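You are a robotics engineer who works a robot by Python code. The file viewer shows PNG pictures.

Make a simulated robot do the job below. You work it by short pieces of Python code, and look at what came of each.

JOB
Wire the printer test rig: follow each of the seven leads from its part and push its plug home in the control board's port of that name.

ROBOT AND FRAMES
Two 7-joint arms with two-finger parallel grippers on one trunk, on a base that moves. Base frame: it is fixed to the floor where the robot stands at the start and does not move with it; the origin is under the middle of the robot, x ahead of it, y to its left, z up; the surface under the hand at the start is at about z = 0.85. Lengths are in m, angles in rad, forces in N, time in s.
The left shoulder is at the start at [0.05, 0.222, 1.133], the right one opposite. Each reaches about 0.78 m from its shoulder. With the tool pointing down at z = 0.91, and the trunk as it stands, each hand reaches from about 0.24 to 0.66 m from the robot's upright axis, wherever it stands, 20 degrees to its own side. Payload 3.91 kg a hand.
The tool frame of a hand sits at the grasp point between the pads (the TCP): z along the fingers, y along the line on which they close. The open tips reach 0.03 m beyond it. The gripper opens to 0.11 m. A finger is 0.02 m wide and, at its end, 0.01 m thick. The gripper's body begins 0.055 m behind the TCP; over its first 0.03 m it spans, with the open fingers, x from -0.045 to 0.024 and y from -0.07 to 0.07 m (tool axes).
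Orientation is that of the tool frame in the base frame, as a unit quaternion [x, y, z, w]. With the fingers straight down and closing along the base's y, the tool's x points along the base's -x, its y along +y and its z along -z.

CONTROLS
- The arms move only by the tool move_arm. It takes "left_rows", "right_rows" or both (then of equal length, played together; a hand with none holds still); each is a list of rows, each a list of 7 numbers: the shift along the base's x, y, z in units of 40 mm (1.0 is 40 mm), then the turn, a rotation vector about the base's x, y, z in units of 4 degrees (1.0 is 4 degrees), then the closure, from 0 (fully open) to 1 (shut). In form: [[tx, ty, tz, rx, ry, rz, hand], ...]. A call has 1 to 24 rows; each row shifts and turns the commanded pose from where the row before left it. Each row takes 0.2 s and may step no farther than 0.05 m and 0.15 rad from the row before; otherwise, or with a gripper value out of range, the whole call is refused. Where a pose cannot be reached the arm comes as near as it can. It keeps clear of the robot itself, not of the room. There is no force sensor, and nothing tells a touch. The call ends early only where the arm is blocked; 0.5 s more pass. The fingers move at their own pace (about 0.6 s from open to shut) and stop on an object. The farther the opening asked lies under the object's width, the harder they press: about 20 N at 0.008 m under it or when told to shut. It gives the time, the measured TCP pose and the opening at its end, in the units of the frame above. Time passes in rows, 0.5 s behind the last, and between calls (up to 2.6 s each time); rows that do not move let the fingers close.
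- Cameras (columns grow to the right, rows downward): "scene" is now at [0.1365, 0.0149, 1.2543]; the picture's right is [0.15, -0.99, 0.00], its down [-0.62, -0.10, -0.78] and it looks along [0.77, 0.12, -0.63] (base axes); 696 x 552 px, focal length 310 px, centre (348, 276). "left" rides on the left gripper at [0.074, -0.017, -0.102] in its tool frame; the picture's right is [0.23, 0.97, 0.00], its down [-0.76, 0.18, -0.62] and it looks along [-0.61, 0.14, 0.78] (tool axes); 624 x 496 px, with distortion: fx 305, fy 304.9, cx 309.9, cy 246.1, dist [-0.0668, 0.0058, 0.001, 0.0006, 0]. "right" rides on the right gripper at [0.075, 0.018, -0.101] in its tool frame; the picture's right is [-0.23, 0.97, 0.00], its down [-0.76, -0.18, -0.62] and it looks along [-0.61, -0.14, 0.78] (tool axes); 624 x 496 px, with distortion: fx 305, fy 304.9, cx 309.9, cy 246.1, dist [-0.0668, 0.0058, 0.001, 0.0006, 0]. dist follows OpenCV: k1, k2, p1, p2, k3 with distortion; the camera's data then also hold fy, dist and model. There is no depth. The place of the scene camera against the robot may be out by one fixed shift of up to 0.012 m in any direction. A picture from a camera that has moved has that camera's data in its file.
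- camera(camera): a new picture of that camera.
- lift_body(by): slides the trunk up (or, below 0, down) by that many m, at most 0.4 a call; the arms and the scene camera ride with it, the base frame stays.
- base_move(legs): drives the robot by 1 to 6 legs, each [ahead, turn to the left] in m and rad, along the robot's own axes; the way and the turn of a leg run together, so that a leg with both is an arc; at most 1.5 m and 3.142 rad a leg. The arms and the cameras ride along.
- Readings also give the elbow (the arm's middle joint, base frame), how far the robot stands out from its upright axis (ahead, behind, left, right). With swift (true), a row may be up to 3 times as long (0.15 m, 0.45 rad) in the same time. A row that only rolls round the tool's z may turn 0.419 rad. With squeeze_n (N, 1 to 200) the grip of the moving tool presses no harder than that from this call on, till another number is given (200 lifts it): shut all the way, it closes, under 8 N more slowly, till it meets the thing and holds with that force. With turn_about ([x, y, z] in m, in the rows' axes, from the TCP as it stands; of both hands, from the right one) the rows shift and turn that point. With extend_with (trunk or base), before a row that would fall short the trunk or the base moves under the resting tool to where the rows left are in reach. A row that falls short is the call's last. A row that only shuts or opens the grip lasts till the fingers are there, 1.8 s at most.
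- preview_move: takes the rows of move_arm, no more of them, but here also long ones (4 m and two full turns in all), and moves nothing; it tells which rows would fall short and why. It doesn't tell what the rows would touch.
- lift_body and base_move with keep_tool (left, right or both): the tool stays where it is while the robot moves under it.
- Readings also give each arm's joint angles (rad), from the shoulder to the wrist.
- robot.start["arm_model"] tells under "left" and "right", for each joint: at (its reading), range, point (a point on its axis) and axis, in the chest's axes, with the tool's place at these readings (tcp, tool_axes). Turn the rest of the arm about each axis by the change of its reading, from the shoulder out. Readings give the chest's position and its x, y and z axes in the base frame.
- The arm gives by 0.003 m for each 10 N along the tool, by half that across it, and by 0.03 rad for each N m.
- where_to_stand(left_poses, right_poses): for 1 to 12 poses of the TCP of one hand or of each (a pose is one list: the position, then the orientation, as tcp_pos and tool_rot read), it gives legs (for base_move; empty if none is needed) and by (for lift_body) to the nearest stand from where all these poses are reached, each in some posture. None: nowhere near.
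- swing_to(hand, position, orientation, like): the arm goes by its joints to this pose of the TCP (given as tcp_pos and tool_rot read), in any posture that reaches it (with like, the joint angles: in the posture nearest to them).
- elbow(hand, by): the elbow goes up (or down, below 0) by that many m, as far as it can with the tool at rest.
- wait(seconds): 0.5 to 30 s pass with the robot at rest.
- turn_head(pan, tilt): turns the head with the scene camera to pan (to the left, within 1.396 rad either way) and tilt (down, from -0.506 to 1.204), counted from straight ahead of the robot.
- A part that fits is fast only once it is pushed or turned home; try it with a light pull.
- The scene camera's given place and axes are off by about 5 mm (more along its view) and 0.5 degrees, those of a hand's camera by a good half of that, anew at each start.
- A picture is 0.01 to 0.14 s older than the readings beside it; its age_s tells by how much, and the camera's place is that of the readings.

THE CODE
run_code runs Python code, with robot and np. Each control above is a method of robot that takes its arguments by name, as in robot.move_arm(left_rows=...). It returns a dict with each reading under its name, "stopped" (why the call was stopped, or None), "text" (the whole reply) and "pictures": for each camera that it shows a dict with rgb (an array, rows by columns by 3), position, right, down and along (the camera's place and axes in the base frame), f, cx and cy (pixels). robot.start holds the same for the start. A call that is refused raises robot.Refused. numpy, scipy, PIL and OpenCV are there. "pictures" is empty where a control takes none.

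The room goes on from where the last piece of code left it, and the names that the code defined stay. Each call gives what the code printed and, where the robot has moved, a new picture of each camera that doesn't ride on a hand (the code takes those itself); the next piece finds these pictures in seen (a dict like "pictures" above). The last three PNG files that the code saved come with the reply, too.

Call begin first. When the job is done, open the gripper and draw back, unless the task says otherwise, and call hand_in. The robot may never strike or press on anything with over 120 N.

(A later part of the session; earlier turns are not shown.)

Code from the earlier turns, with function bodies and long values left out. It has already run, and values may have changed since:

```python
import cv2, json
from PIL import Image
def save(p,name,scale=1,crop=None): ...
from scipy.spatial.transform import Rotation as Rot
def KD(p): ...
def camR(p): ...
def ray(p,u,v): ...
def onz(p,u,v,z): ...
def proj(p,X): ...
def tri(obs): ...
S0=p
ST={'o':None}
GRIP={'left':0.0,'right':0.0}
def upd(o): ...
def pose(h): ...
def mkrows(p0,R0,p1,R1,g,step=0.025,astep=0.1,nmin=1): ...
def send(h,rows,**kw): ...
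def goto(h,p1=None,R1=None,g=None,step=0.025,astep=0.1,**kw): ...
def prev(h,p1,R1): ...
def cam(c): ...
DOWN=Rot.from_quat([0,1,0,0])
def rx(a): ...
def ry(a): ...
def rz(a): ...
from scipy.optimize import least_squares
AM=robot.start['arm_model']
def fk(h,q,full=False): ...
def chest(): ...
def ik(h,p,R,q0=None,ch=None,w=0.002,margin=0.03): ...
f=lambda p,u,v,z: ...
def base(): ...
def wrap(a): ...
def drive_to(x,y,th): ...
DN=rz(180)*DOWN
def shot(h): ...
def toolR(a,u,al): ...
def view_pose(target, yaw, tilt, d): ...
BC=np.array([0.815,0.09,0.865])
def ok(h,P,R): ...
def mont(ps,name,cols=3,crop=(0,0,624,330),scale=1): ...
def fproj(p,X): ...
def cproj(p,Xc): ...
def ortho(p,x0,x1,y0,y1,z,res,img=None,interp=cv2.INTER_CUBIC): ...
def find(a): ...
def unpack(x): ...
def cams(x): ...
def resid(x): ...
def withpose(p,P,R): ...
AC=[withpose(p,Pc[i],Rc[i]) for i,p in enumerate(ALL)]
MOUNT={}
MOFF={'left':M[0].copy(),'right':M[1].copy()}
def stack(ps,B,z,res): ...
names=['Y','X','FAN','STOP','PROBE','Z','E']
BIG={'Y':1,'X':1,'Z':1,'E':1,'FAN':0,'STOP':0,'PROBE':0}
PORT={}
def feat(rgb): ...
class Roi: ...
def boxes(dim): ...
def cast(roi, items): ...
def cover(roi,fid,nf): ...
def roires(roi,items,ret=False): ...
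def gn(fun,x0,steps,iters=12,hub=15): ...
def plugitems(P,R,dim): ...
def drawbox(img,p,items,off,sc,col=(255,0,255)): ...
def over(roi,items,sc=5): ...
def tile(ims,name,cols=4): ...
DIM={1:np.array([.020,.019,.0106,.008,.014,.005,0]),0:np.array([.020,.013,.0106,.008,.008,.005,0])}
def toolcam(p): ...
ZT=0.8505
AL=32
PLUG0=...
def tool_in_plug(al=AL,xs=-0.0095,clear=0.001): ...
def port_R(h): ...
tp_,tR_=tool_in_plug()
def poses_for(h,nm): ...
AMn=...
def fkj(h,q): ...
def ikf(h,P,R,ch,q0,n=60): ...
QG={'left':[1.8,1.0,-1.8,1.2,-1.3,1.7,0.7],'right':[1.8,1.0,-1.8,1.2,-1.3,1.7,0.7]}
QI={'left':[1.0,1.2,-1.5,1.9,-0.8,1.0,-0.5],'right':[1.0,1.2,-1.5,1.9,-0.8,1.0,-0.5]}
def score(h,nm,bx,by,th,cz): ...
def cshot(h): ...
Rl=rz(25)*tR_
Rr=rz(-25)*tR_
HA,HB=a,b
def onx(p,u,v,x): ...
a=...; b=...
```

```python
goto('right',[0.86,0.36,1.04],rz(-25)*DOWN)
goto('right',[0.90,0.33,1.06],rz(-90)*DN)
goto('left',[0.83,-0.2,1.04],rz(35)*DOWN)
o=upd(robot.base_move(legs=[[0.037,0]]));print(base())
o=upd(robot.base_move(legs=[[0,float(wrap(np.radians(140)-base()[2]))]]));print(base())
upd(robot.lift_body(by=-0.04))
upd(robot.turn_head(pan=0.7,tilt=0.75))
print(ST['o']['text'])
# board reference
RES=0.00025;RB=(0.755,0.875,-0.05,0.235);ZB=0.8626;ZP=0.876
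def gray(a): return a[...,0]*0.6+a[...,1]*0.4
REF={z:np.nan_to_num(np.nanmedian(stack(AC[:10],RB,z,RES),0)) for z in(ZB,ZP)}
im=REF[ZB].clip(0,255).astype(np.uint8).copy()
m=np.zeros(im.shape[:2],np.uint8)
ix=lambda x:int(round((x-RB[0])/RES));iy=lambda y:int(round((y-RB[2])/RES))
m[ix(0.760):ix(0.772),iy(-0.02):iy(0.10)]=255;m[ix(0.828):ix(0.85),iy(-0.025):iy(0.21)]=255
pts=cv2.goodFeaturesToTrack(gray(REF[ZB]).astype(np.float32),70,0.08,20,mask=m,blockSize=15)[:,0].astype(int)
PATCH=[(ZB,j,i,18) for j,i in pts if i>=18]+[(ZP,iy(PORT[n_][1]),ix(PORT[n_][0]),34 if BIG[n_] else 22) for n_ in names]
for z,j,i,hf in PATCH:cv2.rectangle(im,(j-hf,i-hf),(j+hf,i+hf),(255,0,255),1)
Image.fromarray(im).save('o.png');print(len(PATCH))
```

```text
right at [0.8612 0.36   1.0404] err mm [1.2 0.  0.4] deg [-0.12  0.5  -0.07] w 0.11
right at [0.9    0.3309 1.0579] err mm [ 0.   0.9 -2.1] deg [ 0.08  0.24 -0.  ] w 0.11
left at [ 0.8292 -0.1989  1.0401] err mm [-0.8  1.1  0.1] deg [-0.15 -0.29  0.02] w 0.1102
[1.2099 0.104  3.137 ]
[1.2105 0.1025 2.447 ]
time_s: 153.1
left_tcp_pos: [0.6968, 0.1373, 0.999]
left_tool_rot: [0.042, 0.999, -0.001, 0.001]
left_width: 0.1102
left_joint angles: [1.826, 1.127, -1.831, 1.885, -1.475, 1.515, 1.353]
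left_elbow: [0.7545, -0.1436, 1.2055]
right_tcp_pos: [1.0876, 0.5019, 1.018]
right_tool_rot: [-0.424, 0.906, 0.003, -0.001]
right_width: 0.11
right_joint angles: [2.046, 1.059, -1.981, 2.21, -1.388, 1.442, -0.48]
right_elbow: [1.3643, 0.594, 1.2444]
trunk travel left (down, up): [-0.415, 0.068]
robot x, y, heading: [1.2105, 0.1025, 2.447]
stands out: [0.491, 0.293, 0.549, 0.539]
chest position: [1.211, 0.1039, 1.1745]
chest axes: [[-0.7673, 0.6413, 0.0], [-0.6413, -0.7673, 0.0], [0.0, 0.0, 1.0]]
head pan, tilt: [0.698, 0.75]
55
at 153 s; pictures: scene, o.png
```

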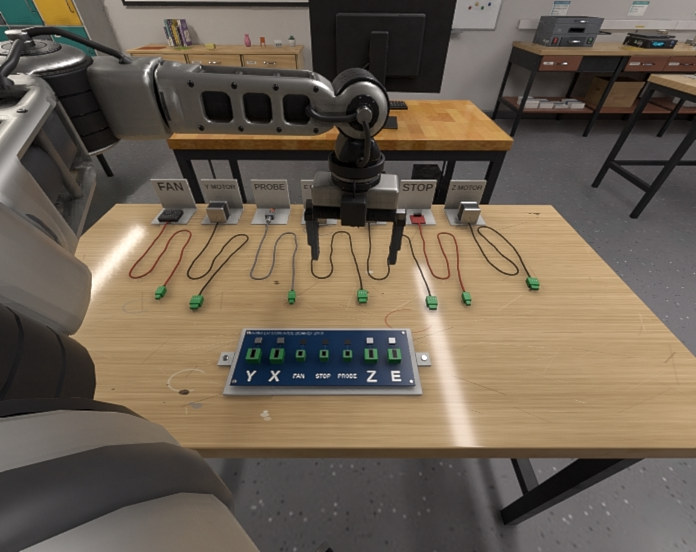

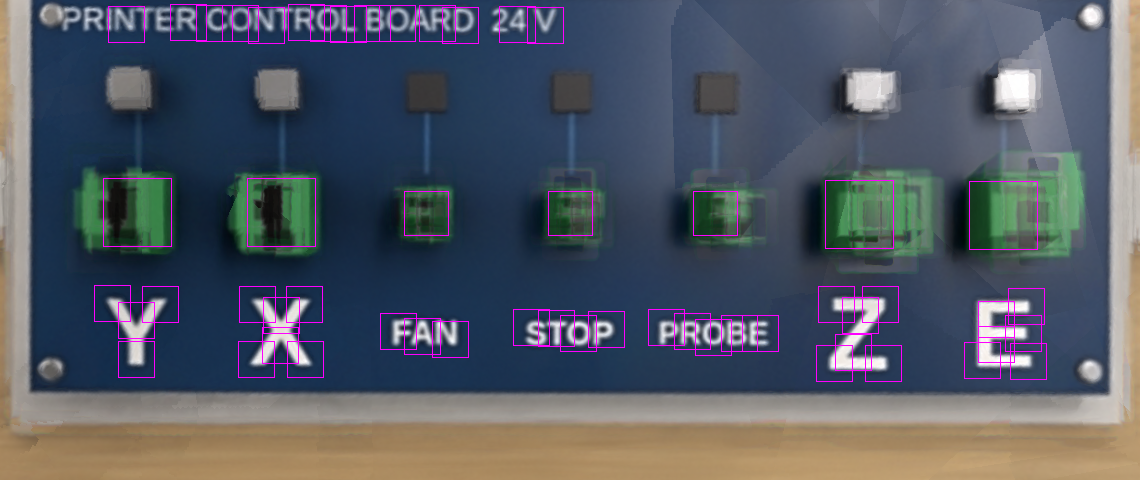

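```python
OFF={'t':np.zeros(3),'R':Rot.identity()}   # board frame (W0) -> present base frame, about BC
def w2b(P,R=None):
    Q=OFF['R'].apply(np.array(P)-BC)+BC+OFF['t'];return Q if R is None else (Q,OFF['R']*R)
def b2w(P,R=None):
    Q=OFF['R'].inv().apply(np.array(P)-BC-OFF['t'])+BC;return Q if R is None else (Q,OFF['R'].inv()*R)
def inW(p): return withpose(p,*b2w(p['position'],Rot.from_matrix(camR(p))))
GREF={z:gray(REF[z]).astype(np.float32) for z in REF}
def localize(p,verbose=True,searches=(28,8,4)):
    q=inW(p);P0=q['position'].copy();R0=Rot.from_matrix(camR(q));x=np.zeros(6)
    for sr in searches:
        O={z:gray(ortho(q,*RB,z,RES).astype(np.float32)).astype(np.float32) for z in REF}
        Xs=[];UV=[]
        for z,j,i,hf in PATCH:
            t=GREF[z][i-hf:i+hf+1,j-hf:j+hf+1];Op=np.pad(O[z],sr+2)[i-hf+2:i+hf+2*sr+3,j-hf+2:j+hf+2*sr+3]
            if (Op==0).mean()>0.3:continue
            c=cv2.matchTemplate(Op,t,cv2.TM_CCOEFF_NORMED);a,b=np.unravel_index(np.argmax(c),c.shape)
            if c[a,b]<0.85 or min(a,b)==0 or max(a,b)==2*sr:continue
            sub=lambda l,m_,r_:(l-r_)/(2*(l-2*m_+r_))
            da=a+sub(*c[a-1:a+2,b])-sr;db=b+sub(*c[a,b-1:b+2])-sr
            Xs.append([RB[0]+i*RES,RB[2]+j*RES,z]);UV.append(fproj(q,np.array([RB[0]+(i+da)*RES,RB[2]+(j+db)*RES,z])))
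        if len(Xs)<5: print('localize failed',len(Xs));return None
        Xs=np.array(Xs);UV=np.array(UV)
        def r(x):
            return np.r_[((cproj(q,(Rot.from_rotvec(x[3:])*R0).inv().apply(Xs-P0-x[:3]))-UV)/0.2).ravel(),x[:3]/0.004,x[3:]/0.004]
        if sr>20:x=least_squares(r,x,loss='soft_l1',x_scale=1e-3).x
        x=least_squares(r,x,loss='cauchy',f_scale=2,x_scale=1e-3).x
        q=withpose(q,P0+x[:3],Rot.from_rotvec(x[3:])*R0)
    e=np.linalg.norm(r(x)[:-6].reshape(-1,2),axis=1)*0.2
    if verbose:print(' loc',p['h'],'n',len(Xs),'px %.2f'%np.median(e),'d mm',(x[:3]*1000).round(1),'deg',np.degrees(x[3:]).round(2))
    q['corr']=x;return q
def toolof(q):
    t,Rm=MOUNT[q['h']];R=Rot.from_matrix(camR(q))*Rm.inv();return q['position']-R.apply(t),R
# commanded-pose tracking
CMD={}
def reinit(h): CMD[h]=list(pose(h))+[1]
def go(h,p1=None,R1=None,g=None,step=0.02,astep=0.08,blend=True,quiet=False,extra=0,**kw):
    if h not in CMD: reinit(h)
    p0,R0,n=CMD[h]
    p1=p0 if p1 is None else np.array(p1,float);R1=R0 if R1 is None else R1
    if g is not None:GRIP[h]=g
    rows=mkrows(p0,R0,p1,R1,GRIP[h],step,astep)+[[0.]*6+[GRIP[h]]]*extra
    o=send(h,rows,**kw);p,R=pose(h);e=p-p1;er=(R*R1.inv()).as_rotvec()
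    if o['stopped'] or np.linalg.norm(e)>0.006 and blend: print('!! off by',e*1000,[l for l in o['text'].split('\n') if 'short' in l or 'block' in l]);reinit(h)
    elif blend:
        k=1/min(n+1,6);CMD[h]=[p1+k*e,Rot.from_rotvec(k*er)*R1,n+1]
    else: CMD[h]=[p1,R1,n]
    if not quiet:print(h,'at',p,'err',(e*1000).round(1),np.degrees(er).round(2),'w',o[h+'_width'])
    return o
def width2g(w): return float(np.clip(1-w/0.11,0,1))
G,I=poses_for('left','FAN')
reinit('left');reinit('right')
go('left',[0.76,0.08,0.99],rz(-45)*DOWN,g=width2g(0.04))
print(ok('left',I[0]+[0,0,0.04],I[1]))
go('left',I[0]+[0,0,0.07],I[1]);go('left',I[0]+[0,0,0.04],I[1])
p=cshot('left');q=localize(p);save(p,'l.png',1.5);print(ST['o']['left_joint angles'],ST['o']['left_elbow'])
```

```text
left at [0.7596 0.0788 0.9911] err [-0.4 -1.2  1.1] [0.19 0.17 0.18] w 0.0402
True
left at [0.8084 0.0307 0.9713] err [0.3 0.5 0.1] [ 0.24  0.48 -0.03] w 0.0402
left at [0.8063 0.0302 0.9415] err [-1.8  0.   0.3] [-0.23 -0.13 -0.09] w 0.0402
 loc left n 34 px 0.05 d mm [-0.6  0.8  1. ] deg [-0.03 -0.1  -0.08]
[1.885, 2.288, -2.257, 2.299, -1.077, 0.792, -1.239] [1.0109, -0.3262, 1.1045]
at 160 s; pictures: scene, l.png
```

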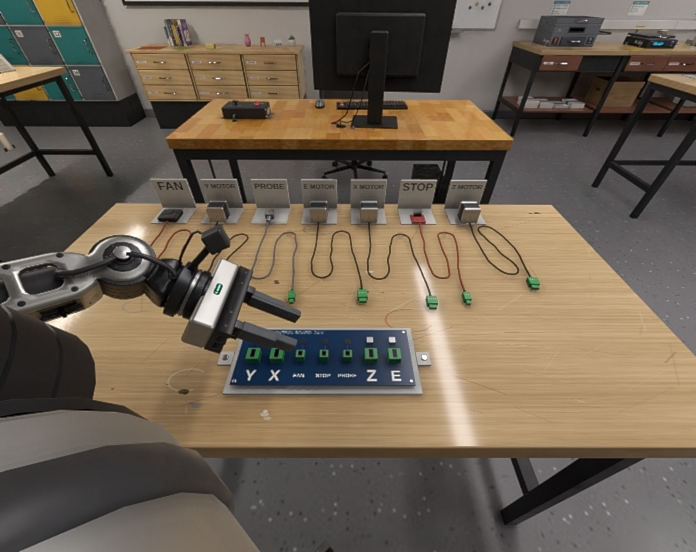

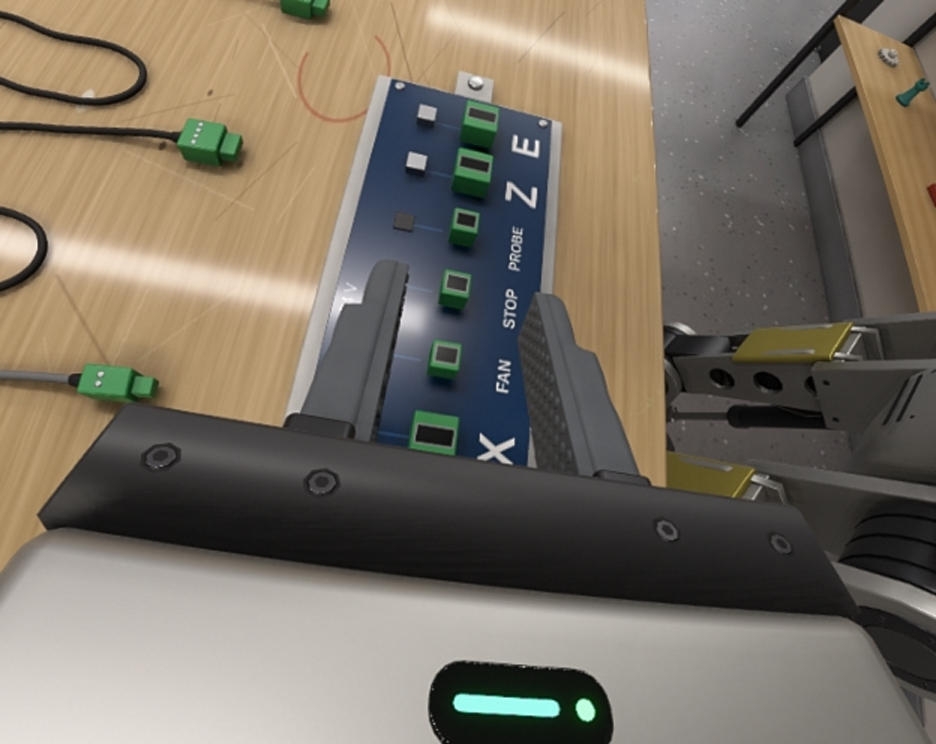

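```python
def obs_pose(h,nm,az=None,dist=0.105,z=0.915,pitch=20):
    if az is None: az=235 if h=='right' else 125
    d=np.array([np.cos(np.radians(az)),np.sin(np.radians(az)),0]);P=PORT[nm]-d*dist;P[2]=z
    return w2b(P,toolR([0,0,-1],-d,pitch))
P,R=obs_pose('right','FAN')
print(ikf('right',P,R,chest(),ST['o']['right_joint angles']))
go('left',I[0]+[-0.03,-0.03,0.07],I[1])
W1=[0.95,0.33,1.0]
R1=toolR([0,0,-1],[0.574,0.819,0],55)
if ok('right',W1,R1):
    go('right',W1,R1,g=0.95)
    if ok('right',P+[0.01,0.02,0.03],R):
        go('right',P+[0.01,0.02,0.03],R);go('right',P,R)
p=cshot('right');q=localize(p);save(p,'r.png',1.5);print(ST['o']['right_joint angles'],ST['o']['right_elbow'])
```

```text
(array([ 0.9938,  0.242 , -1.6458,  1.8032, -1.99  ,  0.2876, -0.1877]), np.float64(2.3551386880256624e-16), np.float64(0.6434154011882371), array([1.1605, 0.5042, 1.0103]))
left at [ 0.7775 -0.001   0.9724] err [-0.6 -1.2  1.2] [-0.41 -0.17 -0.02] w 0.0402
right at [0.9551 0.3284 1.0017] err [ 5.1 -1.6  1.7] [-0.09  0.02  0.26] w 0.0045
right at [0.8791 0.163  0.9452] err [0.7 0.6 0.2] [-0.06 -0.14  0.05] w 0.0045
right at [0.8672 0.1419 0.914 ] err [-1.2 -0.5 -1. ] [-0.07  0.21  0.1 ] w 0.0045
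 loc right n 18 px 0.08 d mm [0.  0.6 2.2] deg [ 0.01 -0.06 -0.13]
[1.096, 0.23, -1.758, 1.799, -2.101, 0.187, 0.003] [1.1481, 0.5103, 1.0335]
at 167 s; pictures: scene, r.png
```

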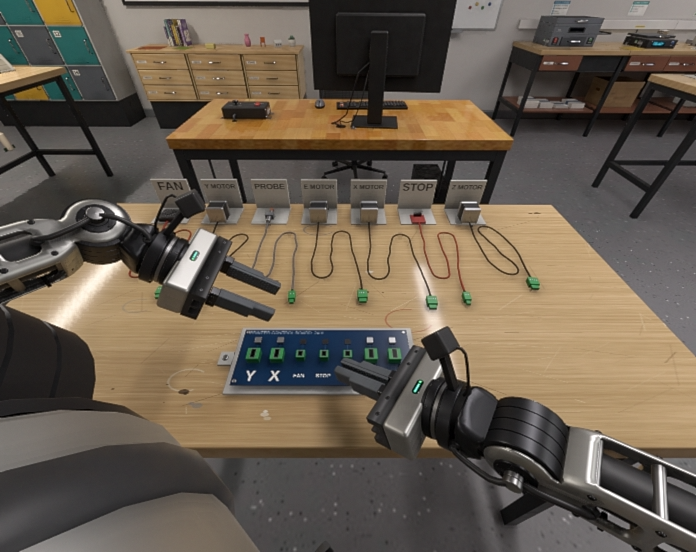

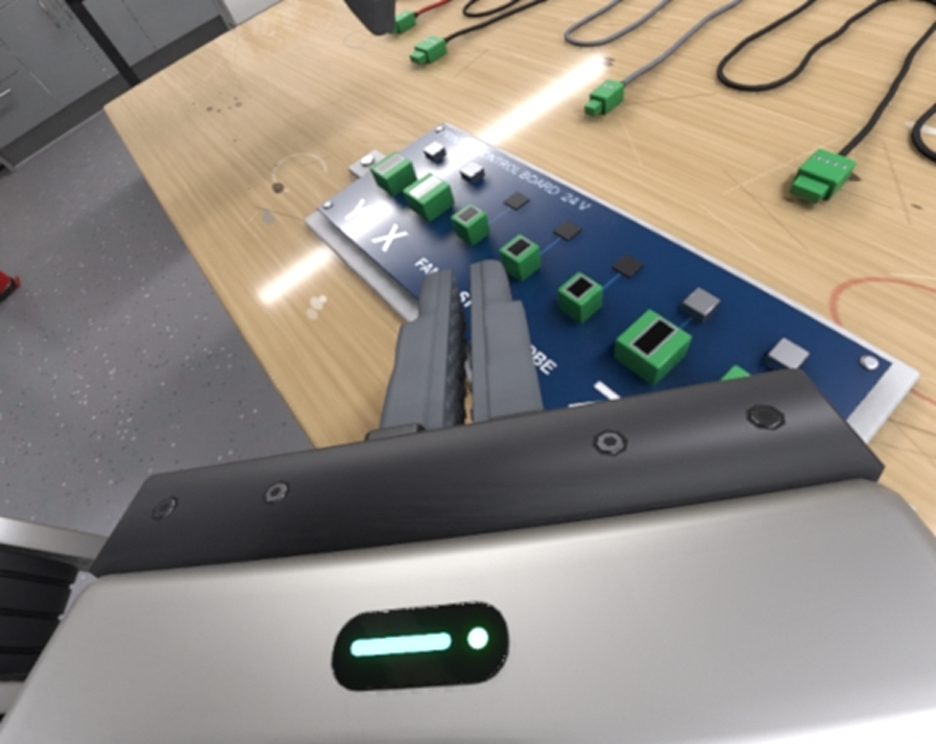

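```python
def greenblob(p,guess,rad=40):
    f=feat(p['rgb']);n,lab,st,ce=cv2.connectedComponentsWithStats((f>30).astype(np.uint8))
    uv=fproj(p,np.array(guess));c=[(np.linalg.norm(ce[k]-uv),k) for k in range(1,n) if st[k,4]>60]
    d,k=min(c);return ce[k],d
def fit_flat(p,nm,P0,yaw0,zsig=0.001):
    dim=DIM[BIG[nm]];P0=np.array(P0,float);zc=w2b([P0[0],P0[1],ZT+.0057])[2];P0[2]=zc
    mid=P0+rz(yaw0).apply([-.008,0,0]);uv,d=greenblob(p,mid);P0=P0+onz(p,*uv,zc)-mid
    roi=Roi(p,P0+rz(yaw0).apply([-.007,0,0]),42)
    fun=lambda x:np.r_[roires(roi,plugitems(x[:3],rz(np.degrees(x[3])),dim)),(x[2]-zc)/zsig*15]
    x,e=gn(fun,np.r_[P0,np.radians(yaw0)],[2e-4]*3+[0.02],20)
    print(' fit',nm,(x[:3]*1000).round(1),'yaw %.1f'%np.degrees(x[3]),'rms %.1f'%e)
    return x[:3],np.degrees(x[3]),over(roi,plugitems(x[:3],rz(np.degrees(x[3])),dim))
def grasp_pose(P,yaw,back=0.0,up=0.0):
    R=rz(yaw);return np.array(P)+R.apply(tp_)+[0,0,up]-(R*tR_).apply([0,0,back]),R*tR_
go('left',[0.74,-0.12,0.99],rz(-20)*DOWN)
x_,y_,yw=PLUG0['FAN']
go('left',[x_+0.02,y_,0.915],rz(yw)*DOWN)
a=cshot('left');Pp,yw,i1=fit_flat(a,'FAN',[x_,y_,0],yw)
P,R=grasp_pose(Pp,yw,back=0.01,up=0.022)
if ok('left',P,R): go('left',P,R)
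b=cshot('left');Pp2,yw2,i2=fit_flat(b,'FAN',Pp,yw)
tile([i1,i2],'o.png');save(b,'l.png',1.5,(0,0,624,330));print(ST['o']['left_joint angles'])
```

```text
left at [ 0.7388 -0.1201  0.9901] err [-1.2 -0.1  0.1] [0.   0.   0.08] w 0.0402
left at [ 0.6949 -0.2275  0.9165] err [-0.1  0.5  1.5] [ 0.04 -0.34 -0.18] w 0.0402
 fit FAN [ 669.7 -228.6  852.8] yaw 2.2 rms 5.7
left at [ 0.6398 -0.2291  0.9101] err [0.8 0.7 0.6] [ 0.13 -0.27 -0.12] w 0.0402
 fit FAN [ 671.7 -229.   855.7] yaw 1.7 rms 8.3
[1.187, 1.506, -1.59, 0.937, -1.276, 1.792, 0.119]
at 175 s; pictures: scene, o.png, l.png
```

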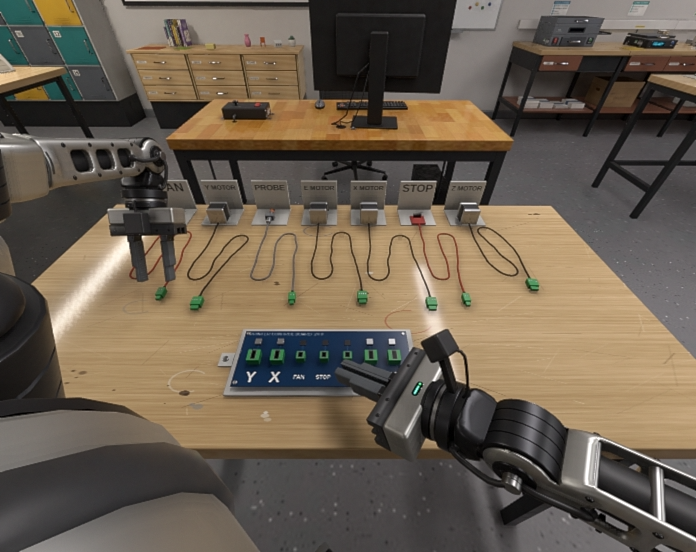

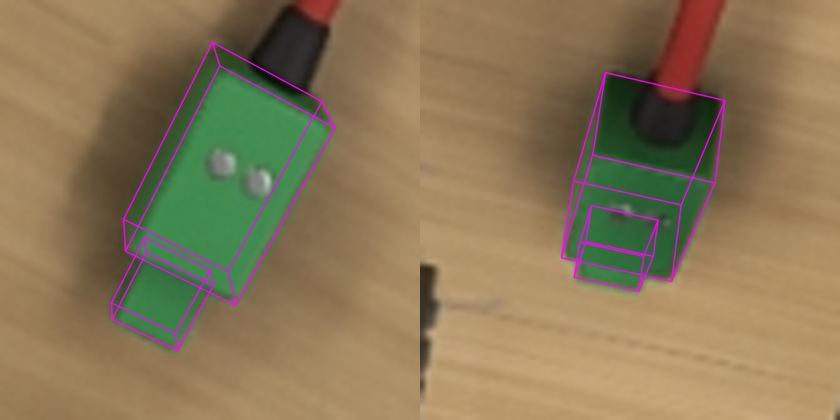

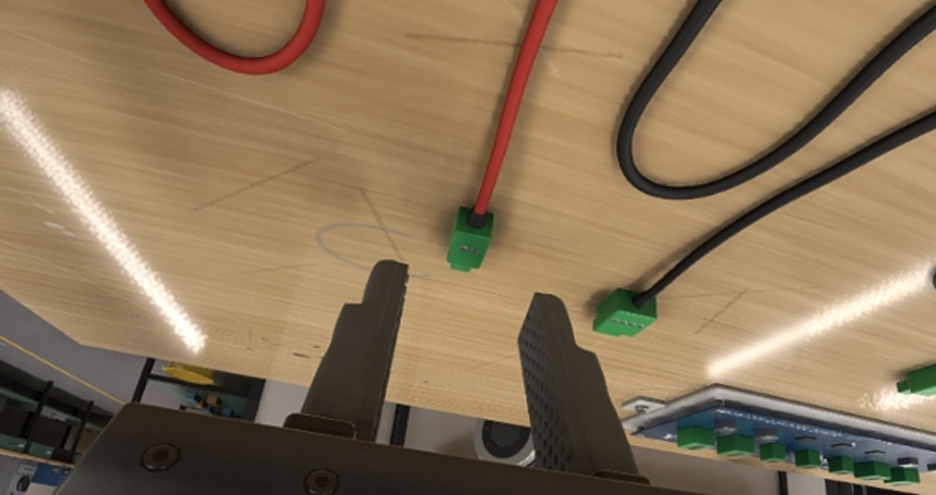

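```python
def feat(rgb):
    r=rgb.astype(np.float32);return np.maximum(r[...,1]-(r[...,0]+r[...,2])/2,-8)
def plugitems(P,R,dim):
    m=R.as_matrix();return [(np.array(P),m,lo,hi) for lo,hi in boxes(dim)+[((-dim[0]-0.007,-.0024,-.0024),(-dim[0],.0024,.0024))]]
def roires(roi,items,ret=False):
    fid=cast(roi,items);fid[fid>=6]=6
    C=cover(roi,fid,7);A=np.c_[C[roi.m],1-C[roi.m].sum(-1)];y=roi.f[roi.m]
    pri=np.r_[np.full(6,50.),0,0];lam=np.diag([.5]*6+[50,.5])
    c=np.linalg.solve(A.T@A+lam,A.T@y+lam@pri)
    return A@c-y
def fit2(ps,nm,P0,yaw0,freedim=False):
    dim=DIM[BIG[nm]];rois=[Roi(p,P0+rz(yaw0).apply([-.007,0,0]),42) for p in ps]
    D=lambda x:np.r_[x[4:7],dim[3:]] if freedim else dim
    fun=lambda x:np.concatenate([roires(r_,plugitems(x[:3],rz(np.degrees(x[3])),D(x))) for r_ in rois])
    x,e=gn(fun,np.r_[P0,np.radians(yaw0),dim[:3] if freedim else []],[2e-4]*3+[0.02]+[3e-4]*3*freedim,20)
    print(' fit2',nm,(x[:3]*1000).round(1),'yaw %.1f'%np.degrees(x[3]),'rms %.1f'%e,x[4:]*1000)
    return x[:3],np.degrees(x[3]),[over(r_,plugitems(x[:3],rz(np.degrees(x[3])),D(x))[:2],4) for r_ in rois]
Pp,yw,ims=fit2([a,b],'FAN',Pp2,yw2)
_,_,ims2=fit2([a,b],'FAN',Pp,yw,True)
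tile(ims+ims2,'o.png')
```

```text
fit2 FAN [ 668.4 -229.7  857.7] yaw 2.1 rms 4.6 []
 fit2 FAN [ 668.2 -229.7  858. ] yaw 1.8 rms 4.5 [19.7328 12.5705  9.5185]
at 175 s; pictures: o.png
```

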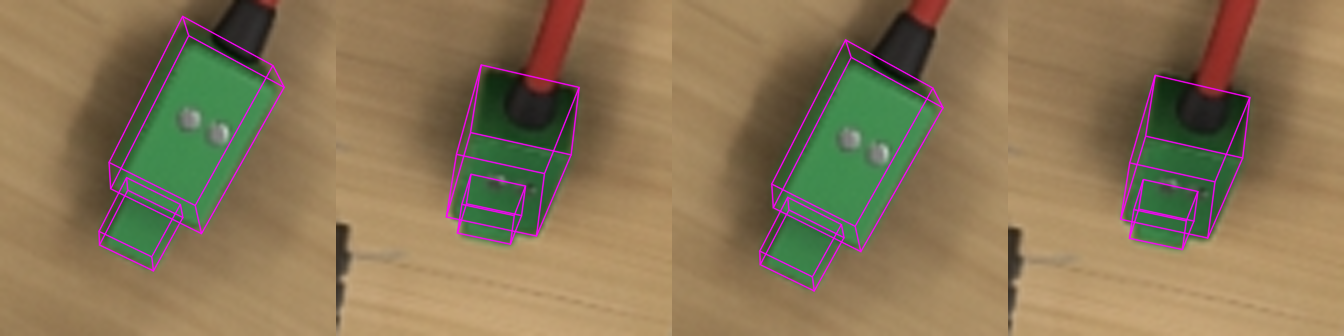

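```python
DIM={1:np.array([.0199,.0187,.0101,.00795,.0138,.0048,0]),0:np.array([.0198,.0126,.0099,.00795,.0078,.0048,0])}
tp_,tR_=tool_in_plug(xs=-0.010)
Pp=np.array([0.669,-0.2294,0.8568]);yw=2.0
go('left',*grasp_pose(Pp,yw,up=0.006),step=0.008,g=width2g(0.034))
c=cshot('left');Pc_,yc_,ims=fit2([a,c],'FAN',Pp,yw)
print(CMD['left'][0],toolof(c)[0])
tile(ims,'o.png');save(c,'l.png',4,(220,110,400,260))
```

```text
left at [ 0.6424 -0.2302  0.8878] err [-0.7  0.1 -1.2] [ 0.13 -0.27  0.06] w 0.0339
 fit2 FAN [ 668.5 -229.6  857.2] yaw 2.7 rms 4.5 []
[ 0.643  -0.2303  0.8888] [ 0.6446 -0.2304  0.8885]
at 176 s; pictures: scene, o.png, l.png
```

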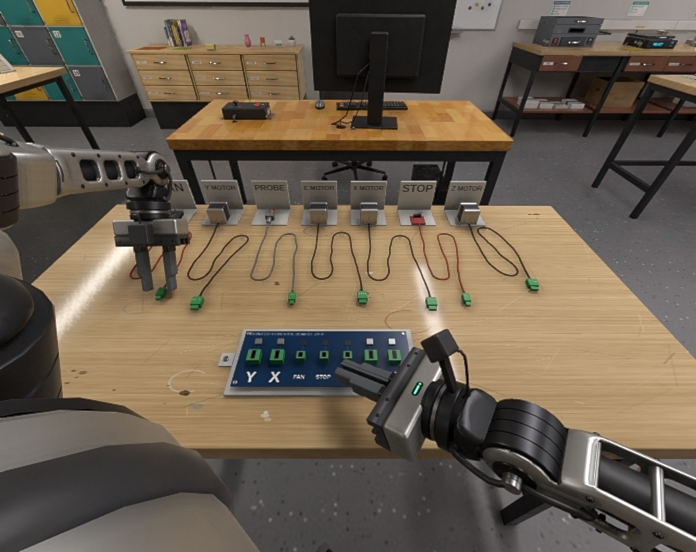

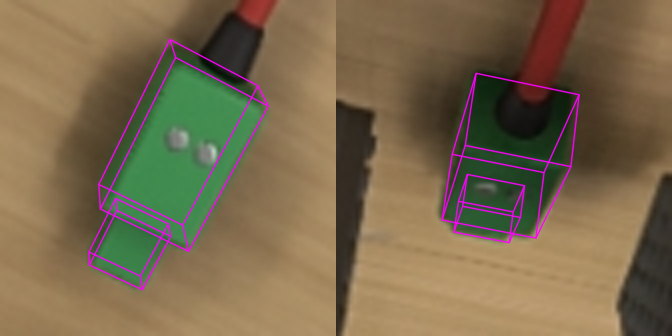

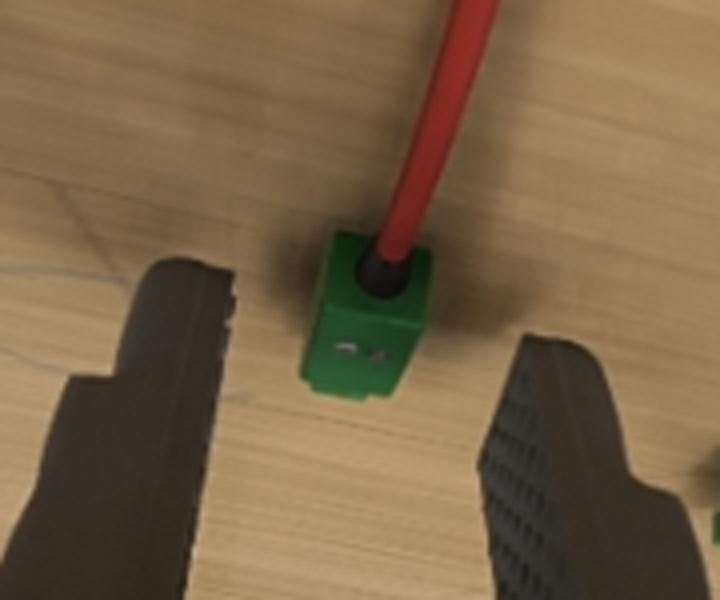

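```python
P,R=grasp_pose(Pp,yw,up=0.0)
go('left',P,R,step=0.003)
d0=cshot('left')
go('left',g=width2g(0.018),blend=False)
go('left',g=1.0,extra=2,blend=False)
d1=cshot('left')
go('left',CMD['left'][0]+[0,0,0.03],step=0.008)
d2=cshot('left')
mont([d0,d1,d2],'m.png',3,(250,130,380,250),4)
```

```text
left at [ 0.6438 -0.2311  0.8813] err [ 0.7 -0.8 -1.7] [ 0.05 -0.27 -0.08] w 0.0339
left at [ 0.6439 -0.2312  0.8813] err [ 0.7 -0.8 -1.5] [ 0.04 -0.22 -0.07] w 0.0179
left at [ 0.6439 -0.2312  0.8813] err [ 0.7 -0.8 -1.5] [ 0.04 -0.22 -0.07] w 0.012
left at [ 0.6442 -0.2296  0.9115] err [ 1.   0.8 -1.3] [ 0.12 -0.22  0.07] w 0.012
at 180 s; pictures: scene, m.png
```

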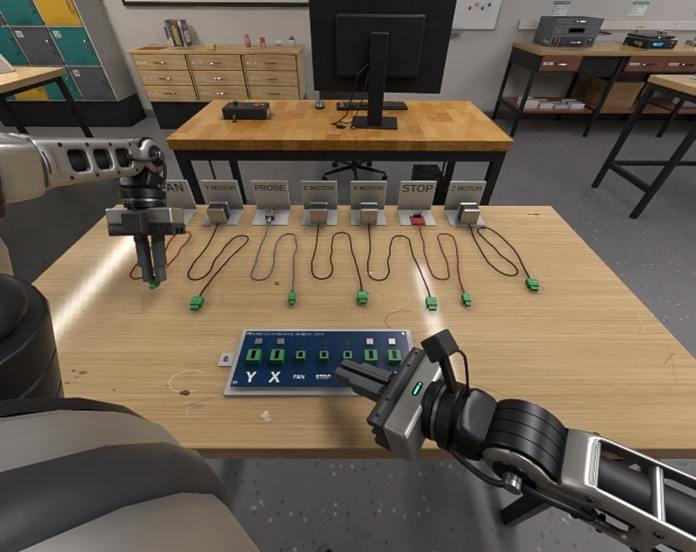

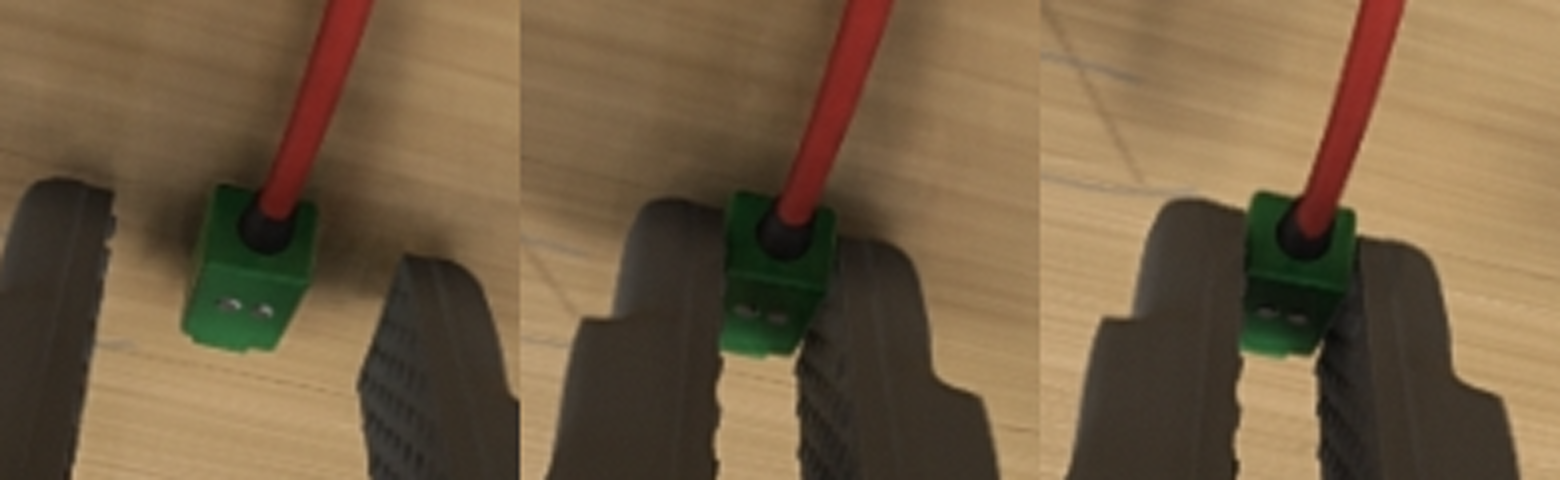

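```python
def leadlen(pts):
    P=np.array([onz(S0,u/2,v/2,0.853) for u,v in pts]);return P[0].round(3),np.linalg.norm(np.diff(P,axis=0),axis=1).sum()
print('FAN',leadlen([(1228,782),(1190,720),(1160,665),(1135,615),(1110,600),(1088,612),(1100,650),(1130,695),(1150,735),(1135,750),(1105,735),(1075,695),(1060,660),(1035,620),(1018,572)]))
print('X',leadlen([(548,670),(575,615),(603,575),(603,552),(585,547),(555,570),(530,610),(500,642),(475,653),(457,640),(480,600),(495,555),(520,510)]))
print('PROBE',leadlen([(862,740),(857,650),(852,590),(832,571),(812,585),(815,650),(805,690),(785,697),(765,680),(760,620),(760,540)]))
def plug_to_tool(P,R,H=None):
    t,Rr=H if H is not None else (tp_,tR_);return np.array(P)+R.apply(t),R*Rr
Rg=rz(yw);Ri=port_R('left')
mid=Rot.from_rotvec((Ri*Rg.inv()).as_rotvec()*0.4)*Rg
P,R=plug_to_tool([0.72,-0.10,0.92],mid)
go('left',CMD['left'][0]+[0.005,0.01,0.03])
if ok('left',P,R): go('left',P,R,step=0.012,astep=0.06)
save(cshot('left'),'l.png',1.2,(0,0,624,330))
```

```text
FAN (array([ 0.428, -0.319,  0.853]), np.float64(0.5883438707008475))
X (array([0.452, 0.188, 0.853]), np.float64(0.5712387456420103))
PROBE (array([ 0.423, -0.066,  0.853]), np.float64(0.5849195220032551))
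left at [ 0.6501 -0.2195  0.9441] err [1.7 0.8 1.6] [ 0.02  0.03 -0.08] w 0.012
left at [ 0.7089 -0.1046  0.9532] err [ 0.8  1.8 -1.1] [ 0.07  0.27 -0.13] w 0.012
at 184 s; pictures: scene, l.png
```

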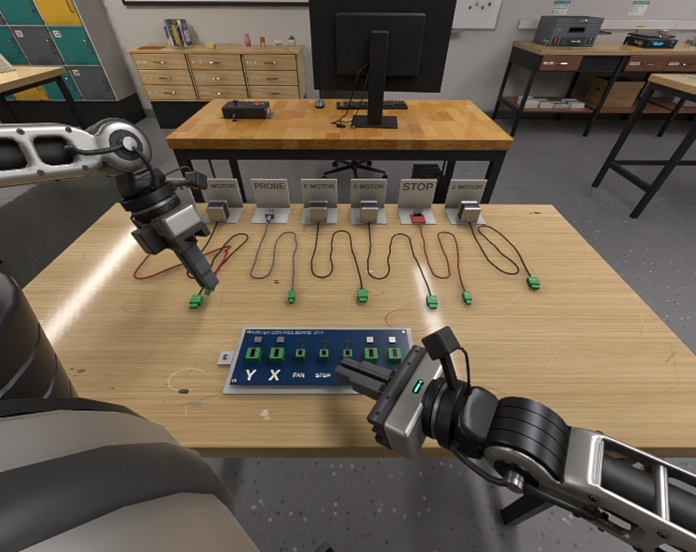

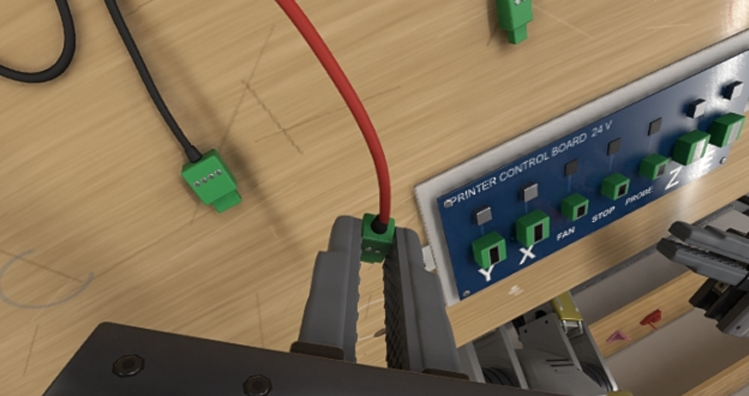

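```python
P,R=plug_to_tool(PORT['FAN']+[-0.025,-0.025,0.028],Ri)
if ok('left',P,R): go('left',P,R,step=0.01,astep=0.06)
P,R=plug_to_tool(PORT['FAN']+[0,0,0.016],Ri)
go('left',P,R,step=0.006)
a=cshot('left');b=cshot('right');qa=localize(a);qb=localize(b)
mont([a,b],'m.png',2,(130,0,500,290),2.2)
```

```text
left at [0.7812 0.0061 0.93  ] err [-1.9  0.9  0.3] [ 0.42 -0.    0.17] w 0.012
left at [0.8082 0.0295 0.9188] err [ 0.1 -0.7  1.1] [0.42 0.14 0.25] w 0.012
 loc left n 28 px 0.05 d mm [ 0.1 -0.4  0.5] deg [ 0.06 -0.08  0.04]
 loc right n 14 px 0.08 d mm [0.  0.3 1.1] deg [ 0.05 -0.07 -0.19]
at 191 s; pictures: scene, m.png
```

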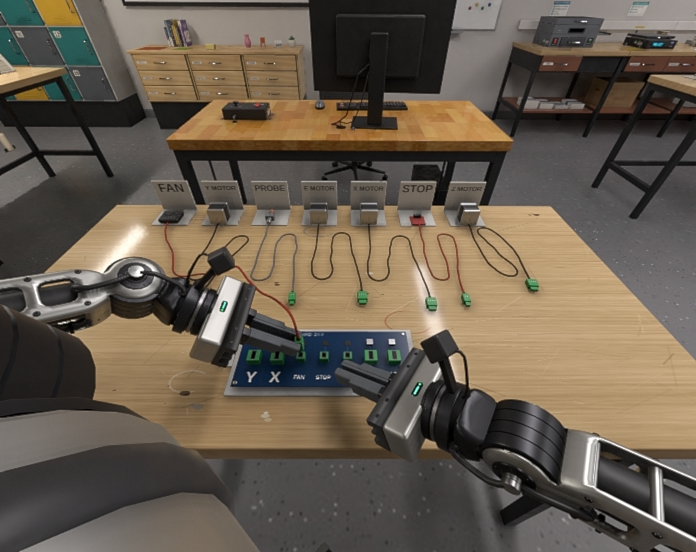

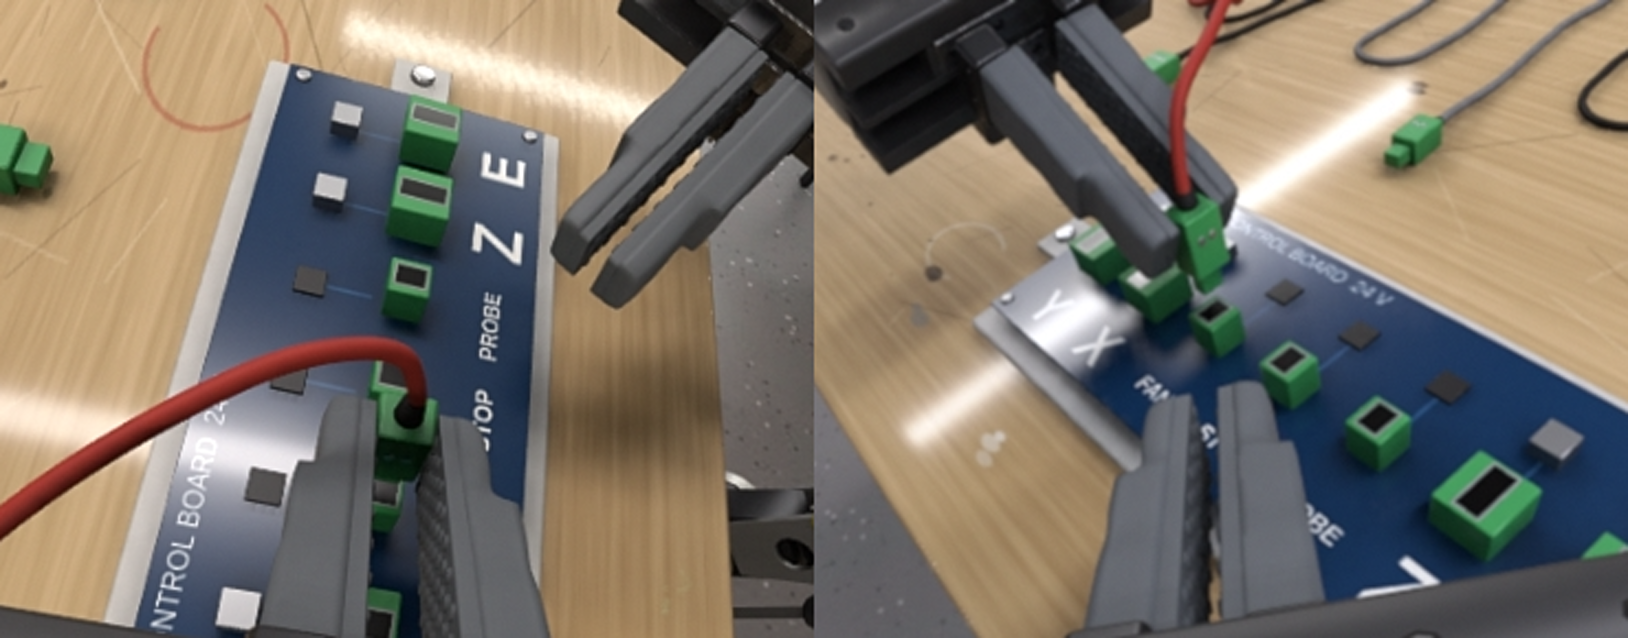

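```python
PR0=rz(-0.17).as_matrix()
INS=set()
def portitems(exclude=()):
    it=[]
    for n_ in names:
        w=0.0097 if BIG[n_] else 0.0067
        it.append((PORT[n_],PR0,(-w,-w,-0.0135),(w,w,0.0003)))
        if n_ in INS and n_ not in exclude: it.append((PORT[n_],PR0,(-w,-.006,0),(w,.006,0.021)))
    return it
def maskports(roi,dil=2):
    m=cv2.resize((cast(roi,portitems())>=0).astype(np.float32),roi.f.shape[::-1],interpolation=cv2.INTER_AREA)>0.01
    roi.m&=~(cv2.dilate(m.astype(np.uint8),np.ones((2*dil+1,2*dil+1),np.uint8))>0)
def fingeritems(TP,TR,W):
    m=TR.as_matrix();return [(TP,m,(-.0097,W/2+.0002,-.03),(.0097,W/2+.009,.0297)),(TP,m,(-.0097,-W/2-.009,-.03),(.0097,-W/2-.0002,.0297))]
def fit_inhand(nm,own,obs,PT0=None):
    # own: list of (picture of the holding hand, mask ports?); obs: list of (observer picture, tool pose)
    dim=DIM[BIG[nm]]
    Rp0=tR_.inv();Pp0=-Rp0.apply(tp_)
    views=[]
    for q,mk in own:
        TP,TR=toolof(q);r_=Roi(q,TP+TR.apply(Pp0+Rp0.apply([-.008,0,0])),30)
        if mk:maskports(r_)
        views.append((r_,TP,TR))
    for q,(TP,TR) in obs:
        r_=Roi(q,TP+TR.apply(Pp0+Rp0.apply([-.006,0,0])),32);maskports(r_);views.append((r_,TP,TR))
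    def PT(x): return Pp0+Rp0.apply(x[:3]),Rp0*Rot.from_rotvec(x[3:])
    def items(x,TP,TR):
        P,R=PT(x);return plugitems(TP+TR.apply(P),TR*R,dim)+fingeritems(TP,TR,dim[1])
    sig=np.array([.003,.0006,.003,.012,.08,.012])
    fun=lambda x:np.concatenate([roires(r_,items(x,TP,TR)) for r_,TP,TR in views]+[np.repeat(x/sig*8,8)])
    x,e=gn(fun,np.zeros(6) if PT0 is None else PT0,[2e-4]*3+[0.02]*3,20)
    print(' in hand: mm',(x[:3]*1000).round(2),'deg',np.degrees(x[3:]).round(2),'rms %.1f'%e)
    ims=[]
    for r_,TP,TR in views: ims.append(over(r_,items(x,TP,TR)[:2],6))
    return PT(x),x,ims
def plug_now(q,PT):
    TP,TR=toolof(q);return TP+TR.apply(PT[0]),TR*PT[1]
def report(q,PT,nm,h):
    P,R=plug_now(q,PT);tip=P+R.apply([0.008,0,0]);er=(R*port_R(h).inv()).as_rotvec()
    print(' face-port mm',((P-PORT[nm])*1000).round(2),'tip',((tip-PORT[nm])*1000).round(2),'tilt',np.degrees(er).round(2));return P,R
PT,xh,ims=fit_inhand('FAN',[(d2,False),(qa,True)],[(qb,toolof(qa))])
report(qa,PT,'FAN','left');tile(ims,'o.png')
```

```text
in hand: mm [-1.44  0.07 -0.4 ] deg [-0.37  0.49  0.  ] rms 4.2
 face-port mm [-0.61  0.88 18.32] tip [-0.61  1.   10.33] tilt [0.84 0.01 0.57]
at 191 s; pictures: o.png
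```

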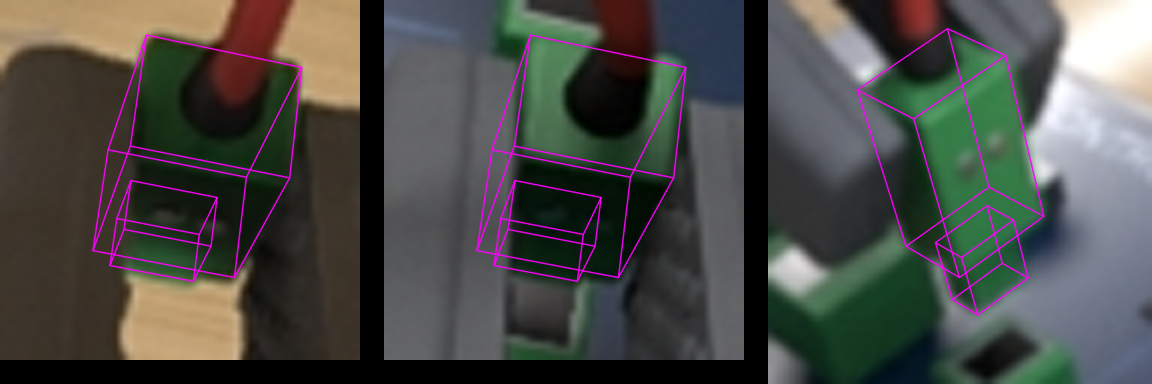

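```python
def servo(h,nm,PT,zface,q,gain=1.0,rot=True,step=0.003,dxy=(0,0)):
    P,R=plug_now(q,PT);TP,TR=toolof(q)
    Rd=port_R(h) if rot else R;Pd=PORT[nm]+[dxy[0],dxy[1],zface]
    TRd=Rd*PT[1].inv();TPd=Pd-TRd.apply(PT[0])
    dP=OFF['R'].apply(TPd-TP)*gain;dR=Rot.from_rotvec(OFF['R'].apply((TRd*TR.inv()).as_rotvec())*gain)
    go(h,CMD[h][0]+dP,dR*CMD[h][1],step=step,blend=False,quiet=True,extra=1)
    q=localize(cshot(h),False);report(q,PT,nm,h);return q
qa=servo('left','FAN',PT,0.012,qa)
qa=servo('left','FAN',PT,0.010,qa)
qb=localize(cshot('right'))
def both(qa,qb,PT,nm,name='o.png'):
    P,R=plug_now(qa,PT);it=plugitems(P,R,DIM[BIG[nm]])[:2];ims=[]
    for q in(qa,qb):
        r_=Roi(q,PORT[nm]+[0,0,0.01],34);ims+=[over(r_,[],6),over(r_,it,6)]
    tile(ims,name)
both(qa,qb,PT,'FAN')
```

```text
face-port mm [ 0.3   1.04 11.64] tip [0.31 1.02 3.64] tilt [-0.15 -0.06  0.15]
 face-port mm [ 0.69  0.06 10.41] tip [0.69 0.02 2.41] tilt [-0.32  0.    0.13]
 loc right n 14 px 0.07 d mm [0.1 0.3 1. ] deg [ 0.03 -0.05 -0.2 ]
at 192 s; pictures: scene, o.png
```

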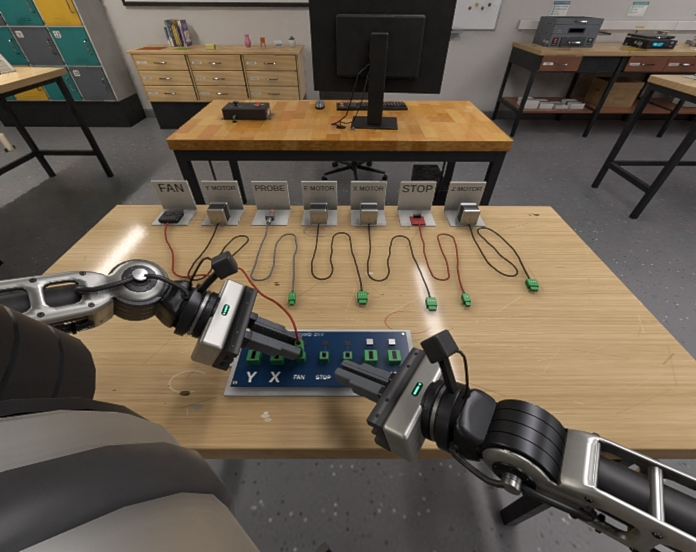

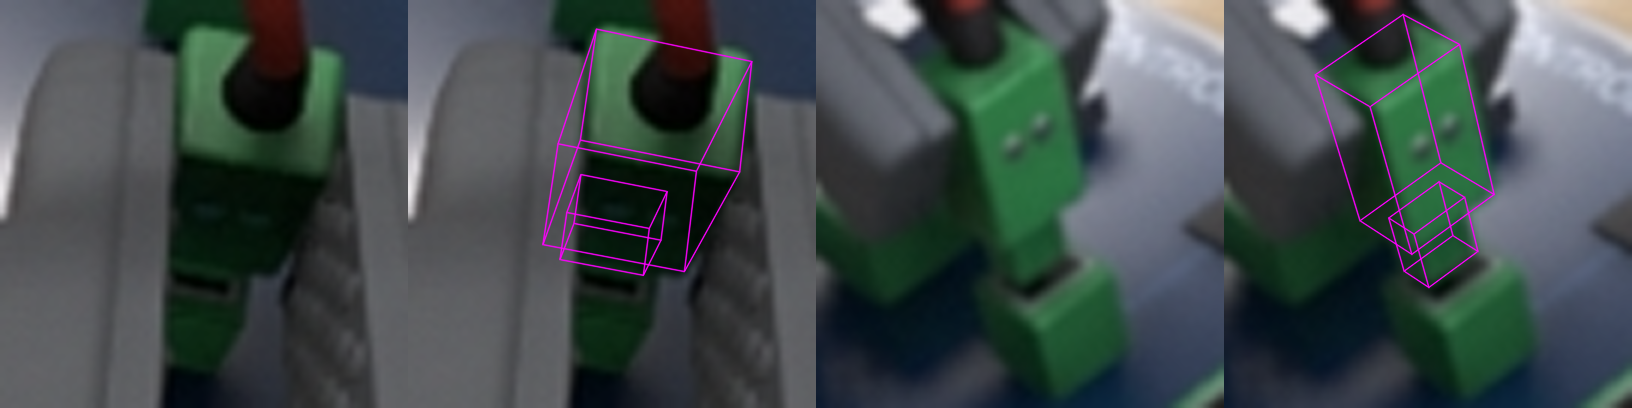

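```python
qa=servo('left','FAN',PT,0.009,qa,rot=False,gain=0.8)
def nudge(h,nm,PT,d):
    go(h,CMD[h][0]+np.array(d),step=0.002,blend=False,quiet=True,extra=1)
    q=localize(cshot(h),False);report(q,PT,nm,h);return q
for k in range(3): qa=nudge('left','FAN',PT,[0,0,-0.002])
qb=localize(cshot('right'));both(qa,qb,PT,'FAN')
```

```text
face-port mm [ 0.55 -0.37  9.44] tip [ 0.54 -0.41  1.44] tilt [-0.31  0.02  0.1 ]
 face-port mm [0.04 0.05 7.22] tip [ 0.02  0.03 -0.78] tilt [-0.11  0.15 -0.29]
 face-port mm [ 0.02 -0.    6.48] tip [-0.01  0.02 -1.52] tilt [ 0.2   0.19 -0.27]
 face-port mm [ 0.03 -0.02  5.88] tip [-0.01  0.04 -2.12] tilt [ 0.39  0.25 -0.29]
 loc right n 16 px 0.09 d mm [0.1 0.3 1.1] deg [ 0.03 -0.05 -0.21]
at 195 s; pictures: scene, o.png
```

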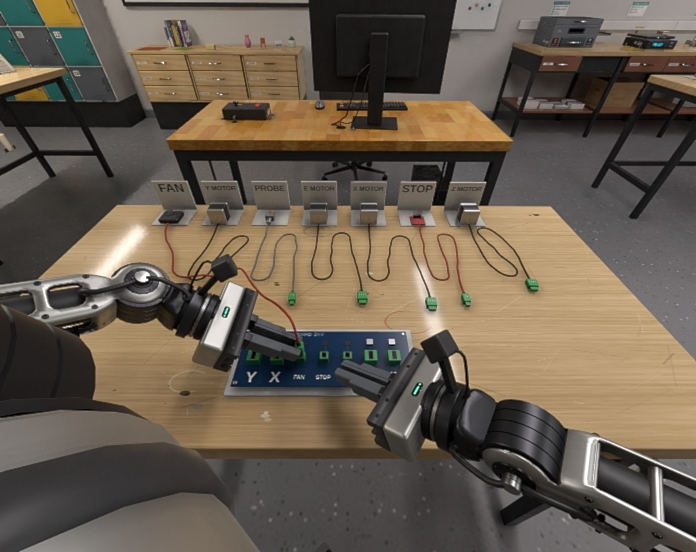

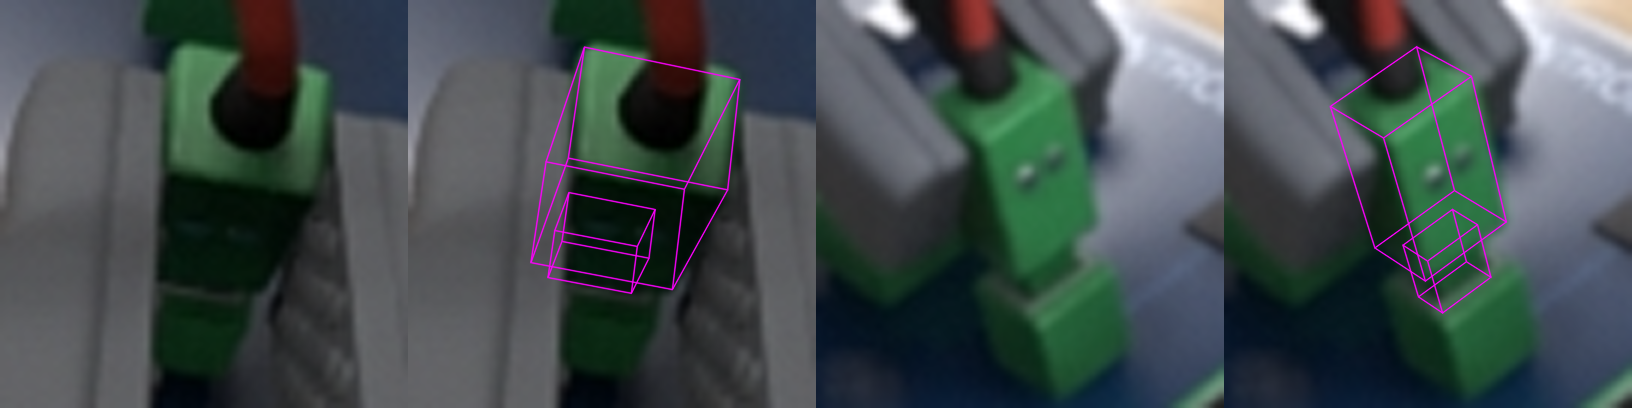

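```python
for k in range(3): qa=nudge('left','FAN',PT,[0,0,-0.002])
qb=localize(cshot('right'));both(qa,qb,PT,'FAN');print(ST['o']['left_width'],CMD['left'][0],toolof(qa)[0])
```

```text
face-port mm [ 0.02 -0.04  4.77] tip [-0.01  0.03 -3.23] tilt [ 0.5   0.26 -0.31]
 face-port mm [-0.07  0.01  2.64] tip [-0.07  0.08 -5.36] tilt [ 0.46  0.05 -0.5 ]
 face-port mm [-0.04  0.04  0.15] tip [-0.06  0.11 -7.85] tilt [ 0.51  0.17 -0.35]
 loc right n 17 px 0.09 d mm [-0.5  0.8 -0.1] deg [ 0.03 -0.02 -0.14]
0.012 [0.8076 0.0284 0.8971] [0.8077 0.0298 0.9004]
at 197 s; pictures: scene, o.png
```

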